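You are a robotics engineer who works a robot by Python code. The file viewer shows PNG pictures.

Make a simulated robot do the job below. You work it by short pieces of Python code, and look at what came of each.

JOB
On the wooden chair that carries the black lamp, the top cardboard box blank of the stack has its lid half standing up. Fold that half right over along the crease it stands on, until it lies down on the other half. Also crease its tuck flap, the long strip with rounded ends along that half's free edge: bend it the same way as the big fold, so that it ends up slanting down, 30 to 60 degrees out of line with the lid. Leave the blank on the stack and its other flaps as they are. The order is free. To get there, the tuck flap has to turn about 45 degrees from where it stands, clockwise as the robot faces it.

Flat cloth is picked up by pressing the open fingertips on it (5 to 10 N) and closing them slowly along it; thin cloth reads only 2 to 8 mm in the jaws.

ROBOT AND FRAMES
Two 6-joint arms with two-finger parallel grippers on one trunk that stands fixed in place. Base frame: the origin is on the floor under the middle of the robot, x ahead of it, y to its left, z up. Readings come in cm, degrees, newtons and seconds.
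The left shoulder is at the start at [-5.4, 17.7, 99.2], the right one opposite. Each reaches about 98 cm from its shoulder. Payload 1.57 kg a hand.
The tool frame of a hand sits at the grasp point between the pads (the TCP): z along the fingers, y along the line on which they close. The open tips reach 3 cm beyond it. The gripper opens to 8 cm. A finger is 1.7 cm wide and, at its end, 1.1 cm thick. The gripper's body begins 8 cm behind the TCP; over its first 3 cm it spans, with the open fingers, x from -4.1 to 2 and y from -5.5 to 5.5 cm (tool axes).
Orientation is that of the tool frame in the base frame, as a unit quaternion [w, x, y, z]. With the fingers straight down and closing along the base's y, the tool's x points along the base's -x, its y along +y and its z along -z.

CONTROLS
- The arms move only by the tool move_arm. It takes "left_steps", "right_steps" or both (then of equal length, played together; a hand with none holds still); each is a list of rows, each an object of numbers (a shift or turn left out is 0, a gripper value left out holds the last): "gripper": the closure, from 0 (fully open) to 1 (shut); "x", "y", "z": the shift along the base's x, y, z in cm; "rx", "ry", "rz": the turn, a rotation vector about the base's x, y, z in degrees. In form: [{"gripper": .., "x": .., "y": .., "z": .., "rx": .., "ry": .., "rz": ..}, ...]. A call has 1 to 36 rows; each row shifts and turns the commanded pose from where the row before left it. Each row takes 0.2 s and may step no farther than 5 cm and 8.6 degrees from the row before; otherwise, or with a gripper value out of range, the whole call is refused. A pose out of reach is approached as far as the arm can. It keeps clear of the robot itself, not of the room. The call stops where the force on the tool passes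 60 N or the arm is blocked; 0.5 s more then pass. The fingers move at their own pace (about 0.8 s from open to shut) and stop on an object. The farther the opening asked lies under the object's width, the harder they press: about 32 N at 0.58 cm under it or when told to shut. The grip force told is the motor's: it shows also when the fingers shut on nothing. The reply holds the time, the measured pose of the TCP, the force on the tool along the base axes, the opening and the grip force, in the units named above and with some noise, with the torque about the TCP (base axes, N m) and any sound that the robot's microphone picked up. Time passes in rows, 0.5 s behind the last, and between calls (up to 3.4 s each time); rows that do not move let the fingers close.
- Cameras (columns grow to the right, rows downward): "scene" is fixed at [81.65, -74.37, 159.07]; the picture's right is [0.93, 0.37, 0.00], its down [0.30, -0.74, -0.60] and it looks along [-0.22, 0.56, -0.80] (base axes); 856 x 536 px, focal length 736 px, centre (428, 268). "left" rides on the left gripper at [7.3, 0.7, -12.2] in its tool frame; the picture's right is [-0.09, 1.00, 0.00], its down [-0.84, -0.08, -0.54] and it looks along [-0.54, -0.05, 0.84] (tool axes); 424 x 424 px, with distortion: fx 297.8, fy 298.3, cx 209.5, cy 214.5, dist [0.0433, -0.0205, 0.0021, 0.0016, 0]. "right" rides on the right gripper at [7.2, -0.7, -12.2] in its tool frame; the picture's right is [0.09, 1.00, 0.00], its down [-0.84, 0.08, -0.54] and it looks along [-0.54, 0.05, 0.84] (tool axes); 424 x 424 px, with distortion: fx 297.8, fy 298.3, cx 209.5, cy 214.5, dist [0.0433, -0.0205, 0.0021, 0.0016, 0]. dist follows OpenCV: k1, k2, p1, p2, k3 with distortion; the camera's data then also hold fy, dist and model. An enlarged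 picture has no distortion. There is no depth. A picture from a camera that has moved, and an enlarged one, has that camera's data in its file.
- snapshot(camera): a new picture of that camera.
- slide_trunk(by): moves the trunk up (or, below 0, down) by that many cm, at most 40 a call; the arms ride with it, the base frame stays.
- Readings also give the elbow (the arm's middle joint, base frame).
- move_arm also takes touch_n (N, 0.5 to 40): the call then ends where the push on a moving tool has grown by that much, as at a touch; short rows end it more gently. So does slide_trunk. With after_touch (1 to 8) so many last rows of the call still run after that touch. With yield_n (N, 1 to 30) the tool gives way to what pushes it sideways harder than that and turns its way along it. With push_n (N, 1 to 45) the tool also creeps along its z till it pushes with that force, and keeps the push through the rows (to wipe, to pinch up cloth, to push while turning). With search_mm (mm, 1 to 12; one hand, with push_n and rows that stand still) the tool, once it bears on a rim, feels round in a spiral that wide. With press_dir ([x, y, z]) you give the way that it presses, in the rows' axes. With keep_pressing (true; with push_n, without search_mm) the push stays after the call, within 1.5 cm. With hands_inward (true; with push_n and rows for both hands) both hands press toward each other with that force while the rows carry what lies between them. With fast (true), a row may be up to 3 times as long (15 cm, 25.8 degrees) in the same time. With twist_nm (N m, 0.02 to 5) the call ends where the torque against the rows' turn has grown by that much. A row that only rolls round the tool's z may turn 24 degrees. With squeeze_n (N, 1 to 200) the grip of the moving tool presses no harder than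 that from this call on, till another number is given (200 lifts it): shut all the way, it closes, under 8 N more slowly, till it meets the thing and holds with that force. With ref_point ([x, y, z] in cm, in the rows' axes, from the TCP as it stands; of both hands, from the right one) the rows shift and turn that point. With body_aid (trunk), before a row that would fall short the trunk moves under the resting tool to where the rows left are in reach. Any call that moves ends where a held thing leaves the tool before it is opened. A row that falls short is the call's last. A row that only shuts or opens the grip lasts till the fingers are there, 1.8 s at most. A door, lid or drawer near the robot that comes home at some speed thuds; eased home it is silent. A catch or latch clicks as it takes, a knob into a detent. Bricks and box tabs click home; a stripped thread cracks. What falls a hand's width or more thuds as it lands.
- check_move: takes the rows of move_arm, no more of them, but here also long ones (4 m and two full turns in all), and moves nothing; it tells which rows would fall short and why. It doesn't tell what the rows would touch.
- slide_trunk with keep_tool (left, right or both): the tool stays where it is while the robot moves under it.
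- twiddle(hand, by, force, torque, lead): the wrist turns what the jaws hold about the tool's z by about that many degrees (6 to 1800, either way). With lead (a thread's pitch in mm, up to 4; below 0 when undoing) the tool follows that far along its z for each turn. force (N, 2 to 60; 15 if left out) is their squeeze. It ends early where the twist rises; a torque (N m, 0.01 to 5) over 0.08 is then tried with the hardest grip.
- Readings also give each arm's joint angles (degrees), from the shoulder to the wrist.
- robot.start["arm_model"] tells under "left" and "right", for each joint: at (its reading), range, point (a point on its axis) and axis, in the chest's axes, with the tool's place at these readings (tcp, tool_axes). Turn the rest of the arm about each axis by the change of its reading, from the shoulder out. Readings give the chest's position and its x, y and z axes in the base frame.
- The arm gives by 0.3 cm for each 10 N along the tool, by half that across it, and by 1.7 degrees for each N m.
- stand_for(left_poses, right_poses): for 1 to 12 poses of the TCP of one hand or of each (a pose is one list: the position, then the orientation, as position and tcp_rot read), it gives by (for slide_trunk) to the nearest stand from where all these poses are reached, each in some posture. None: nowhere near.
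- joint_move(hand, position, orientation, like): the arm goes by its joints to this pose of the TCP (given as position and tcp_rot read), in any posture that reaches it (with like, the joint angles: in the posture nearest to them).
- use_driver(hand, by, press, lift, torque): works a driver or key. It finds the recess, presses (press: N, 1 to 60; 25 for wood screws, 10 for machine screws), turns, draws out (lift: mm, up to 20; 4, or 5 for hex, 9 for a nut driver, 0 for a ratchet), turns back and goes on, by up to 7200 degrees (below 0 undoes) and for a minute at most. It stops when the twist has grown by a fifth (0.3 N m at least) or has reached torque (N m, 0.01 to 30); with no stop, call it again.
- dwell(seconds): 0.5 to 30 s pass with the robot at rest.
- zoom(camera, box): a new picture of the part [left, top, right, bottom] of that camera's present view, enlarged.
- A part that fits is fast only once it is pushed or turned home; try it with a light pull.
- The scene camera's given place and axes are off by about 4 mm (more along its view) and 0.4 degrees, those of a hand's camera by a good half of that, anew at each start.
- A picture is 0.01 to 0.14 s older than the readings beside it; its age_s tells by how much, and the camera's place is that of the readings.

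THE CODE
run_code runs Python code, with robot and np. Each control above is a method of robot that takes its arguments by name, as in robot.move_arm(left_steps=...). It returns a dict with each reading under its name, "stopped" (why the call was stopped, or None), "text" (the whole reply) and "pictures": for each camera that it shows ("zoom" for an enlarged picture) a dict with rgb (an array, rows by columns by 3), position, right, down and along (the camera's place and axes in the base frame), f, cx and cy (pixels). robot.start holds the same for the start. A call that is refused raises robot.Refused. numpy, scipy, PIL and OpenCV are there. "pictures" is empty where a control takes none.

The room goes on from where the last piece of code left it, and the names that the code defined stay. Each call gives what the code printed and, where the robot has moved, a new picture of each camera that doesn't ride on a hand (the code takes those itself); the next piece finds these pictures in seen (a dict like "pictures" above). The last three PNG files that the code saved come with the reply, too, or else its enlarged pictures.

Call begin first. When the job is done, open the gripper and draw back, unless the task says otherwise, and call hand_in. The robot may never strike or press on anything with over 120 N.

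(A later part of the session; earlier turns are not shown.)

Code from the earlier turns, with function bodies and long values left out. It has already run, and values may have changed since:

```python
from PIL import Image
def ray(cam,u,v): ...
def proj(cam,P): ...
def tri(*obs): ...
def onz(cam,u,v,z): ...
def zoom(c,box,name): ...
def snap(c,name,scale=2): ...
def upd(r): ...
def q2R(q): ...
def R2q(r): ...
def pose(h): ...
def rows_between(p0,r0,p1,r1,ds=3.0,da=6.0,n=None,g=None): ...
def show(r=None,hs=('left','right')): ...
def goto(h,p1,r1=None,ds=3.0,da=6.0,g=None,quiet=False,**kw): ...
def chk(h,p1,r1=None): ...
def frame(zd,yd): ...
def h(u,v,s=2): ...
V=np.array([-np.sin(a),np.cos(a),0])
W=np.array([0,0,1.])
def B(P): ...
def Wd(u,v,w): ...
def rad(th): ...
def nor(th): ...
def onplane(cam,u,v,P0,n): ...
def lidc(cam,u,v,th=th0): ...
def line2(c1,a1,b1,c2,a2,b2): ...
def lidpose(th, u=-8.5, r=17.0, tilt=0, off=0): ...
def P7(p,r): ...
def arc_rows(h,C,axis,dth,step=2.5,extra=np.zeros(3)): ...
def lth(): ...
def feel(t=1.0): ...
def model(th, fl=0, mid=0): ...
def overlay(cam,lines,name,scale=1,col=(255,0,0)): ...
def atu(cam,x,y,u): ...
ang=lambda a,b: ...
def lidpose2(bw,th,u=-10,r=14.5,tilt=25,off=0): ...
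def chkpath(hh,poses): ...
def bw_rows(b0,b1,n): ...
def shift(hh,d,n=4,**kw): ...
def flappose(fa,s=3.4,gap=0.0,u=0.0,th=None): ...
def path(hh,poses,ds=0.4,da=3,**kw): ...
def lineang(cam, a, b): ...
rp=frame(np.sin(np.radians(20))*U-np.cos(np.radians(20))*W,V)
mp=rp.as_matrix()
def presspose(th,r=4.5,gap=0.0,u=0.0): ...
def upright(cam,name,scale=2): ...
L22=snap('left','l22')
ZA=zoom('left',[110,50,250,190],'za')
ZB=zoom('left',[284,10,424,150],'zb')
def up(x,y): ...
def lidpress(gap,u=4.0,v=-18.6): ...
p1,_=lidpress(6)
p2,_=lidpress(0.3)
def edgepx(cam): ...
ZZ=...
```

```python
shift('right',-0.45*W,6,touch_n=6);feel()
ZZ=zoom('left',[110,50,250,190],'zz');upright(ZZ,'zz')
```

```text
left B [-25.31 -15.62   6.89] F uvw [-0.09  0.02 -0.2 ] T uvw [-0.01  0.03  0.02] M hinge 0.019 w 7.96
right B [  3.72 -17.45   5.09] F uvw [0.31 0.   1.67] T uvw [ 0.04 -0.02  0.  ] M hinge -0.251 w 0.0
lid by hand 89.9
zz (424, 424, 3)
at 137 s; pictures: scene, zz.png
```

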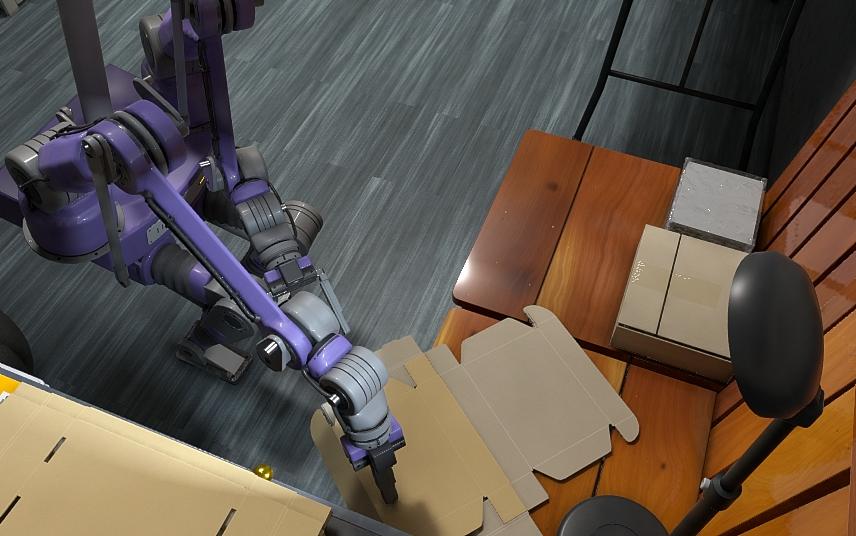

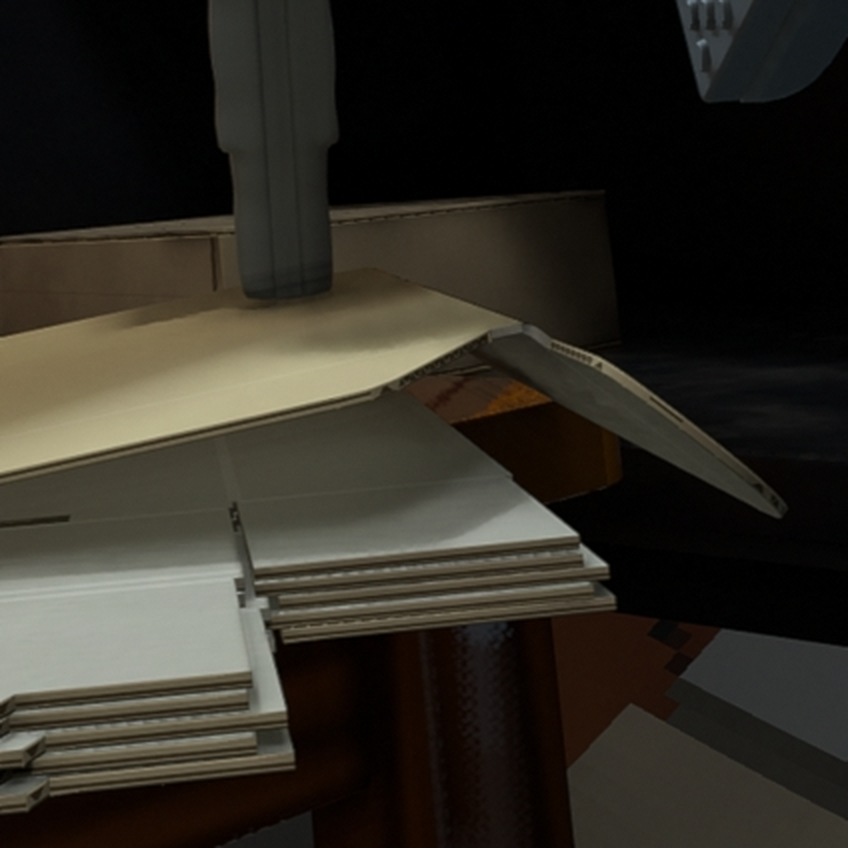

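```python
shift('right',-0.3*W,6,touch_n=6);feel()
ZZ=zoom('left',[110,50,250,190],'zz');upright(ZZ,'zz')
```

```text
left B [-25.31 -15.62   6.89] F uvw [-0.01  0.14  0.07] T uvw [ 0.01 -0.01 -0.04] M hinge -0.015 w 7.96
right B [  3.55 -17.54   4.6 ] F uvw [ 0.37 -0.13  1.53] T uvw [-0.02  0.01 -0.01] M hinge -0.283 w 0.0
lid by hand 89.9
zz (424, 424, 3)
at 139 s; pictures: scene, zz.png
```

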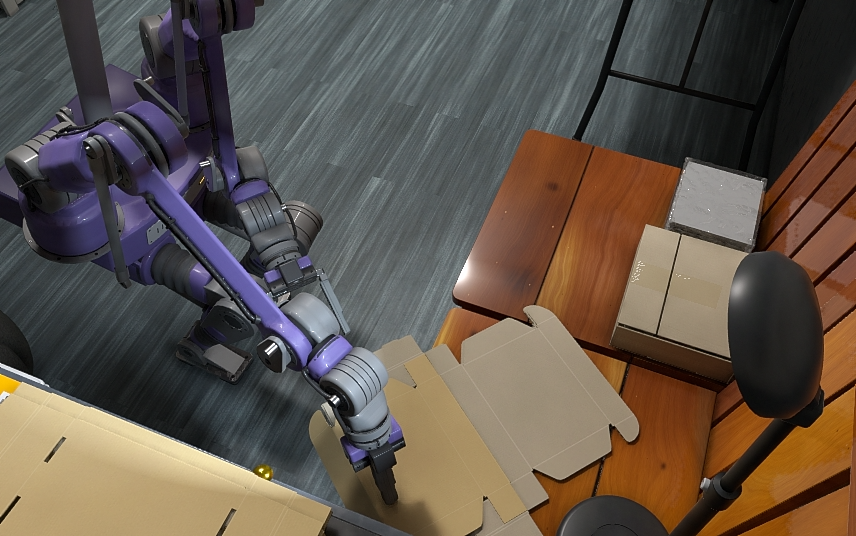

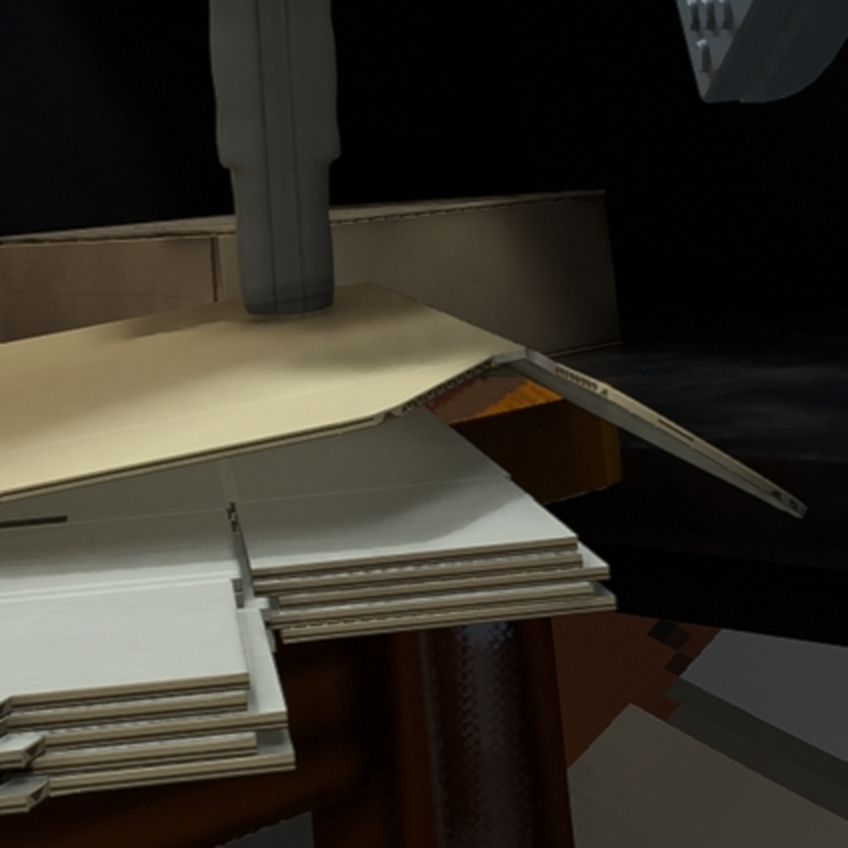

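```python
shift('right',1.5*W,5)
p,rr=pose('right');goto('right',p+np.array([-2,3,12]),rr,ds=2)
goto('right',[52,-31,76],rr,ds=2.5,g=0.0)
feel(5)
ZA2=zoom('left',[110,50,250,190],'za2');upright(ZA2,'za2')
ZB2=zoom('left',[284,10,424,150],'zb2');upright(ZB2,'zb2')
Z18=zoom('scene',[290,290,660,536],'z18')
```

```text
right p [ 59.54 -36.91  64.75] z [ 0.27 -0.22 -0.94] y [ 0.63  0.78 -0.  ] F [0.4, -0.5, -0.4] T [-0.02, -0.03, 0.0] w 0.0 gf 25.1 
   j [14.9, 25.7, 0.0, 96.9, -5.6, 58.2, 27.1] elb [16.07, -21.63, 98.93]
right p [ 52.02 -31.03  76.11] z [ 0.27 -0.21 -0.94] y [0.62 0.78 0.01] F [-0.9, 0.0, 0.4] T [-0.01, 0.02, -0.01] w 7.95 gf 0.1 
   j [11.4, 5.9, 0.0, 86.0, -7.2, 58.7, 30.6] elb [5.96, -18.46, 104.46]
left B [-25.31 -15.62   6.88] F uvw [-0.02 -0.03  0.  ] T uvw [ 0.03 -0.   -0.02] M hinge 0.030 w 7.96
right B [ -9.41 -16.62  29.29] F uvw [-0.13 -0.1   0.13] T uvw [-0.   -0.01 -0.01] M hinge 0.006 w 7.95
lid by hand 89.9
za2 (424, 424, 3)
zb2 (424, 424, 3)
z18 (536, 856, 3)
at 149 s; pictures: scene, za2.png, zb2.png, z18.png
```

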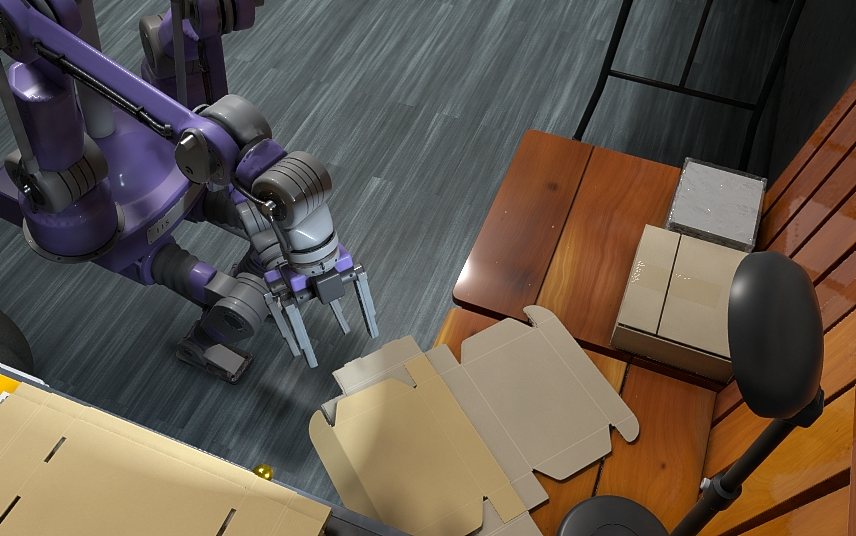

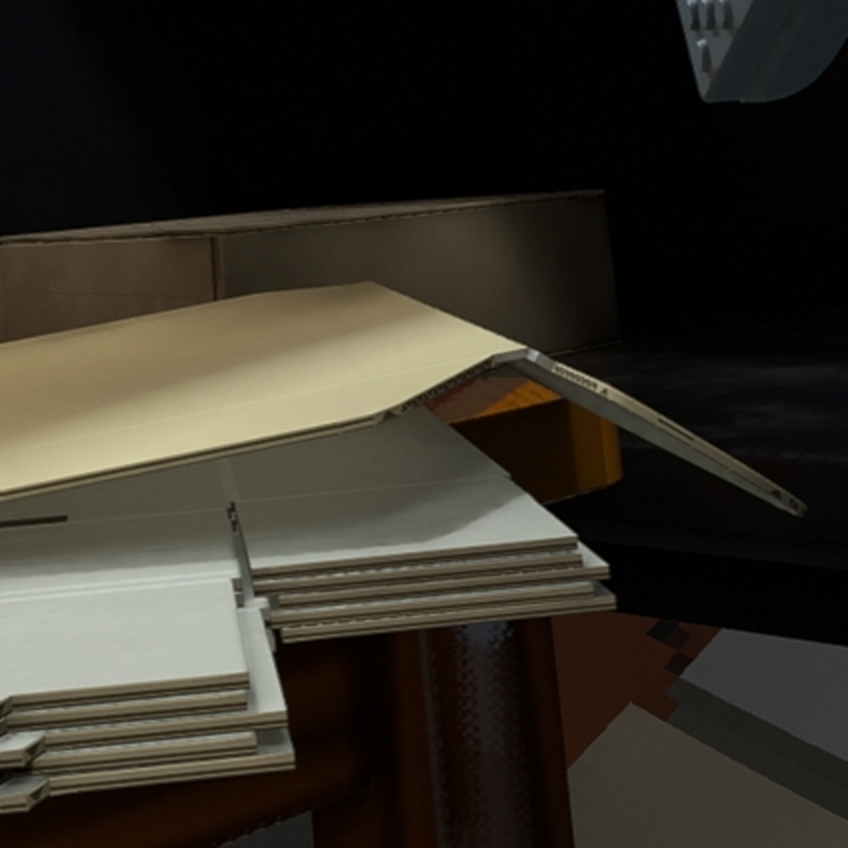

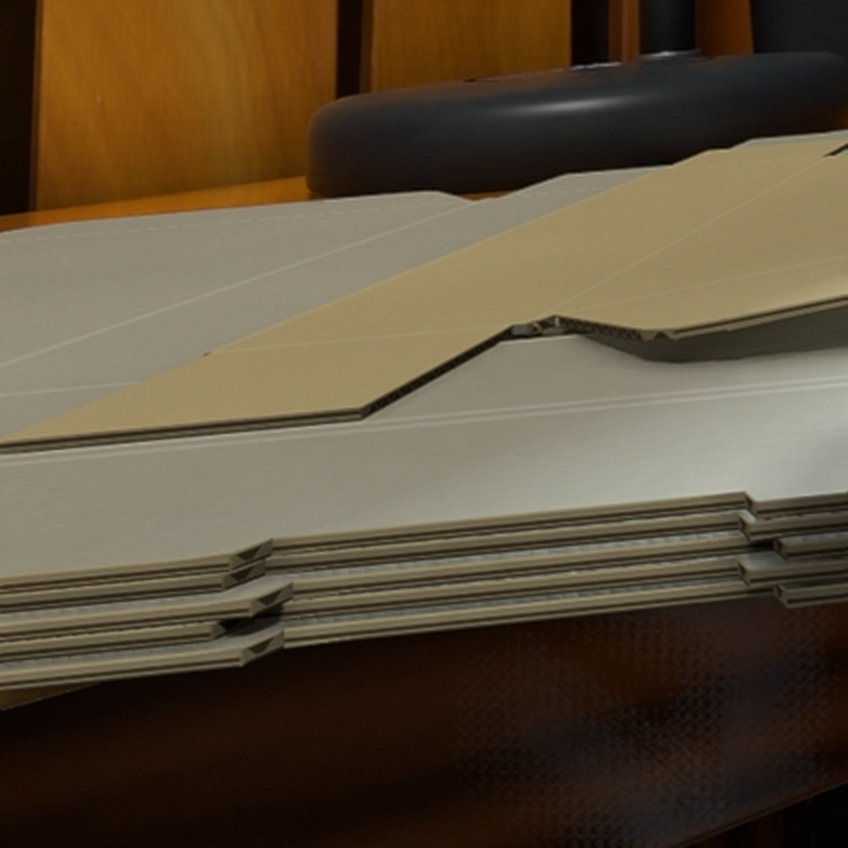

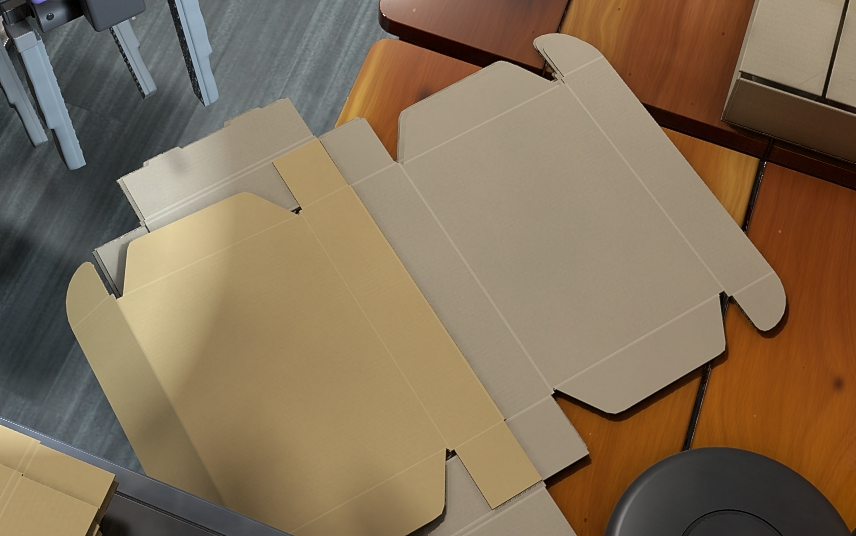

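```python
print('back wall',lineang(ZB2,up(0,446),up(362,412)))
lid=lineang(ZA2,up(0,497),up(378,419));fl=lineang(ZA2,up(538,353),up(805,507));print('lid',lid,'flap',fl,'out of line',fl-lid)
print(atu(ZA2,*up(527,350),-10.6),atu(ZA2,*up(803,512),-11.2))
rl2=frame([0.5,-0.3,-0.8],[0.5,0.85,0])
chkpath('left',[(np.array([41,-10,62]),rl2),(np.array([42,2,72]),rl2)])
goto('left',[41,-10,62],rl2,ds=2,da=3);goto('left',[42,2,72],rl2,ds=2.5)
goto('right',[45,-29,78],ds=2.5)
r=upd(robot.dwell(seconds=5))
R20=snap('right','r20');Z19=zoom('scene',[290,290,660,536],'z19')
print('change in scene zoom',np.abs(Z19['rgb'][200:,60:600].astype(float)-Z18['rgb'][200:,60:600]).mean())
```

```text
back wall 180.08756959072366
lid 173.8428804866475 flap 214.25190107913903 out of line 40.409020592491544
[-10.6  -20.16   1.74] [-11.2  -23.95  -0.9 ]
9 every row is in reach
left p [40.94 -9.88 62.04] z [ 0.5  -0.3  -0.81] y [ 0.51  0.86 -0.  ] F [0.4, -0.5, 0.3] T [0.01, -0.01, 0.0] w 7.96 gf 0.2 
   j [-32.6, 4.8, 0.0, 125.3, -9.9, 42.3, 4.1] elb [5.01, 16.09, 105.09]
left p [42.    2.11 72.1 ] z [ 0.5  -0.3  -0.81] y [ 0.51  0.86 -0.  ] F [-0.1, 0.1, 0.2] T [0.0, 0.06, -0.02] w 7.96 gf 0.0 
   j [-16.1, -14.1, 0.0, 103.6, 8.7, 42.0, -20.8] elb [-5.25, 20.09, 106.37]
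right p [ 44.94 -28.98  77.92] z [ 0.27 -0.21 -0.94] y [0.62 0.78 0.01] F [0.5, -0.7, 0.5] T [0.05, -0.01, 0.01] w 7.95 gf 0.1 
   j [10.4, -6.5, 0.0, 85.9, -7.7, 58.8, 31.7] elb [-1.19, -17.25, 106.61]
z19 (536, 856, 3)
change in scene zoom 3.8853395061728393
at 160 s; pictures: scene, r20.png, z19.png
```

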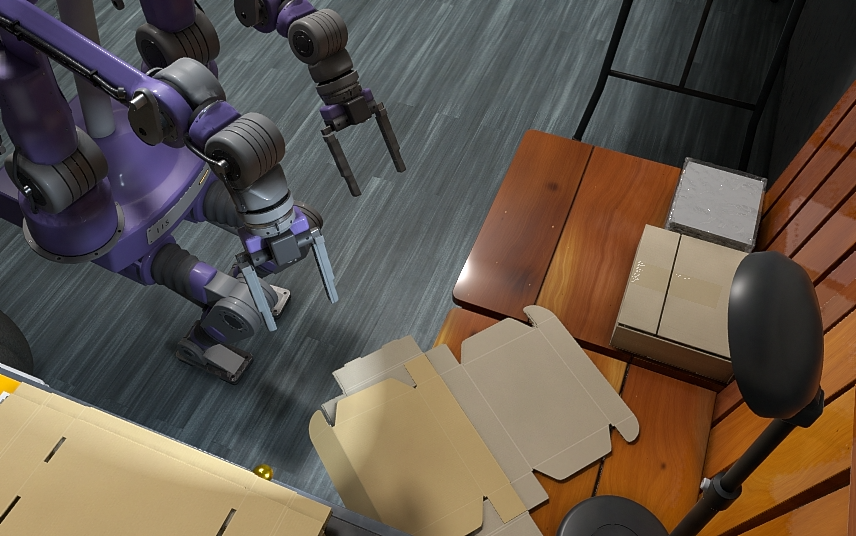

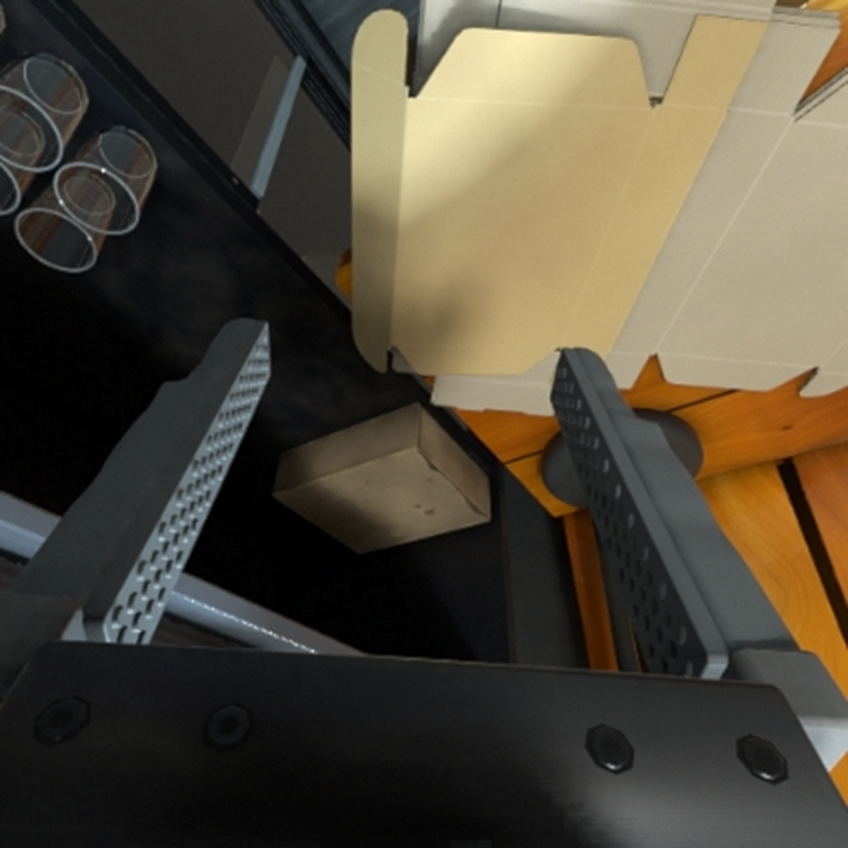

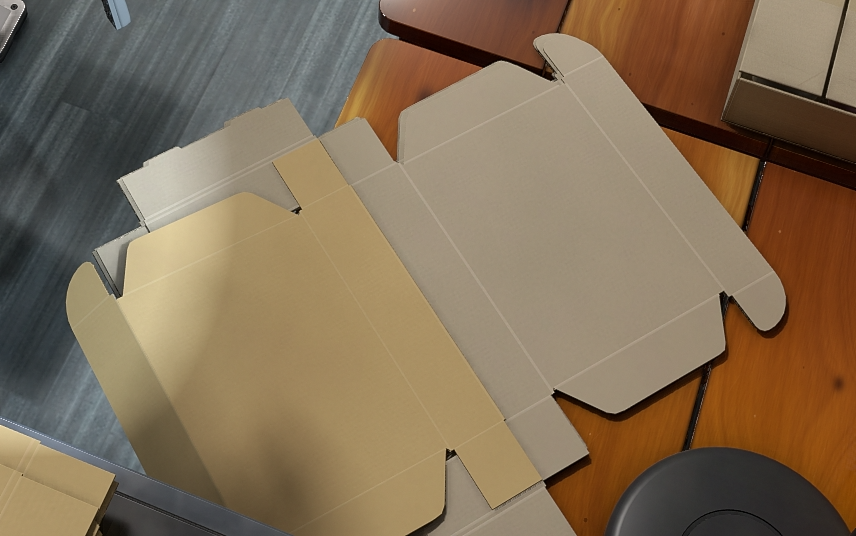

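Request:
hand_in()

```text
Handed in.
```

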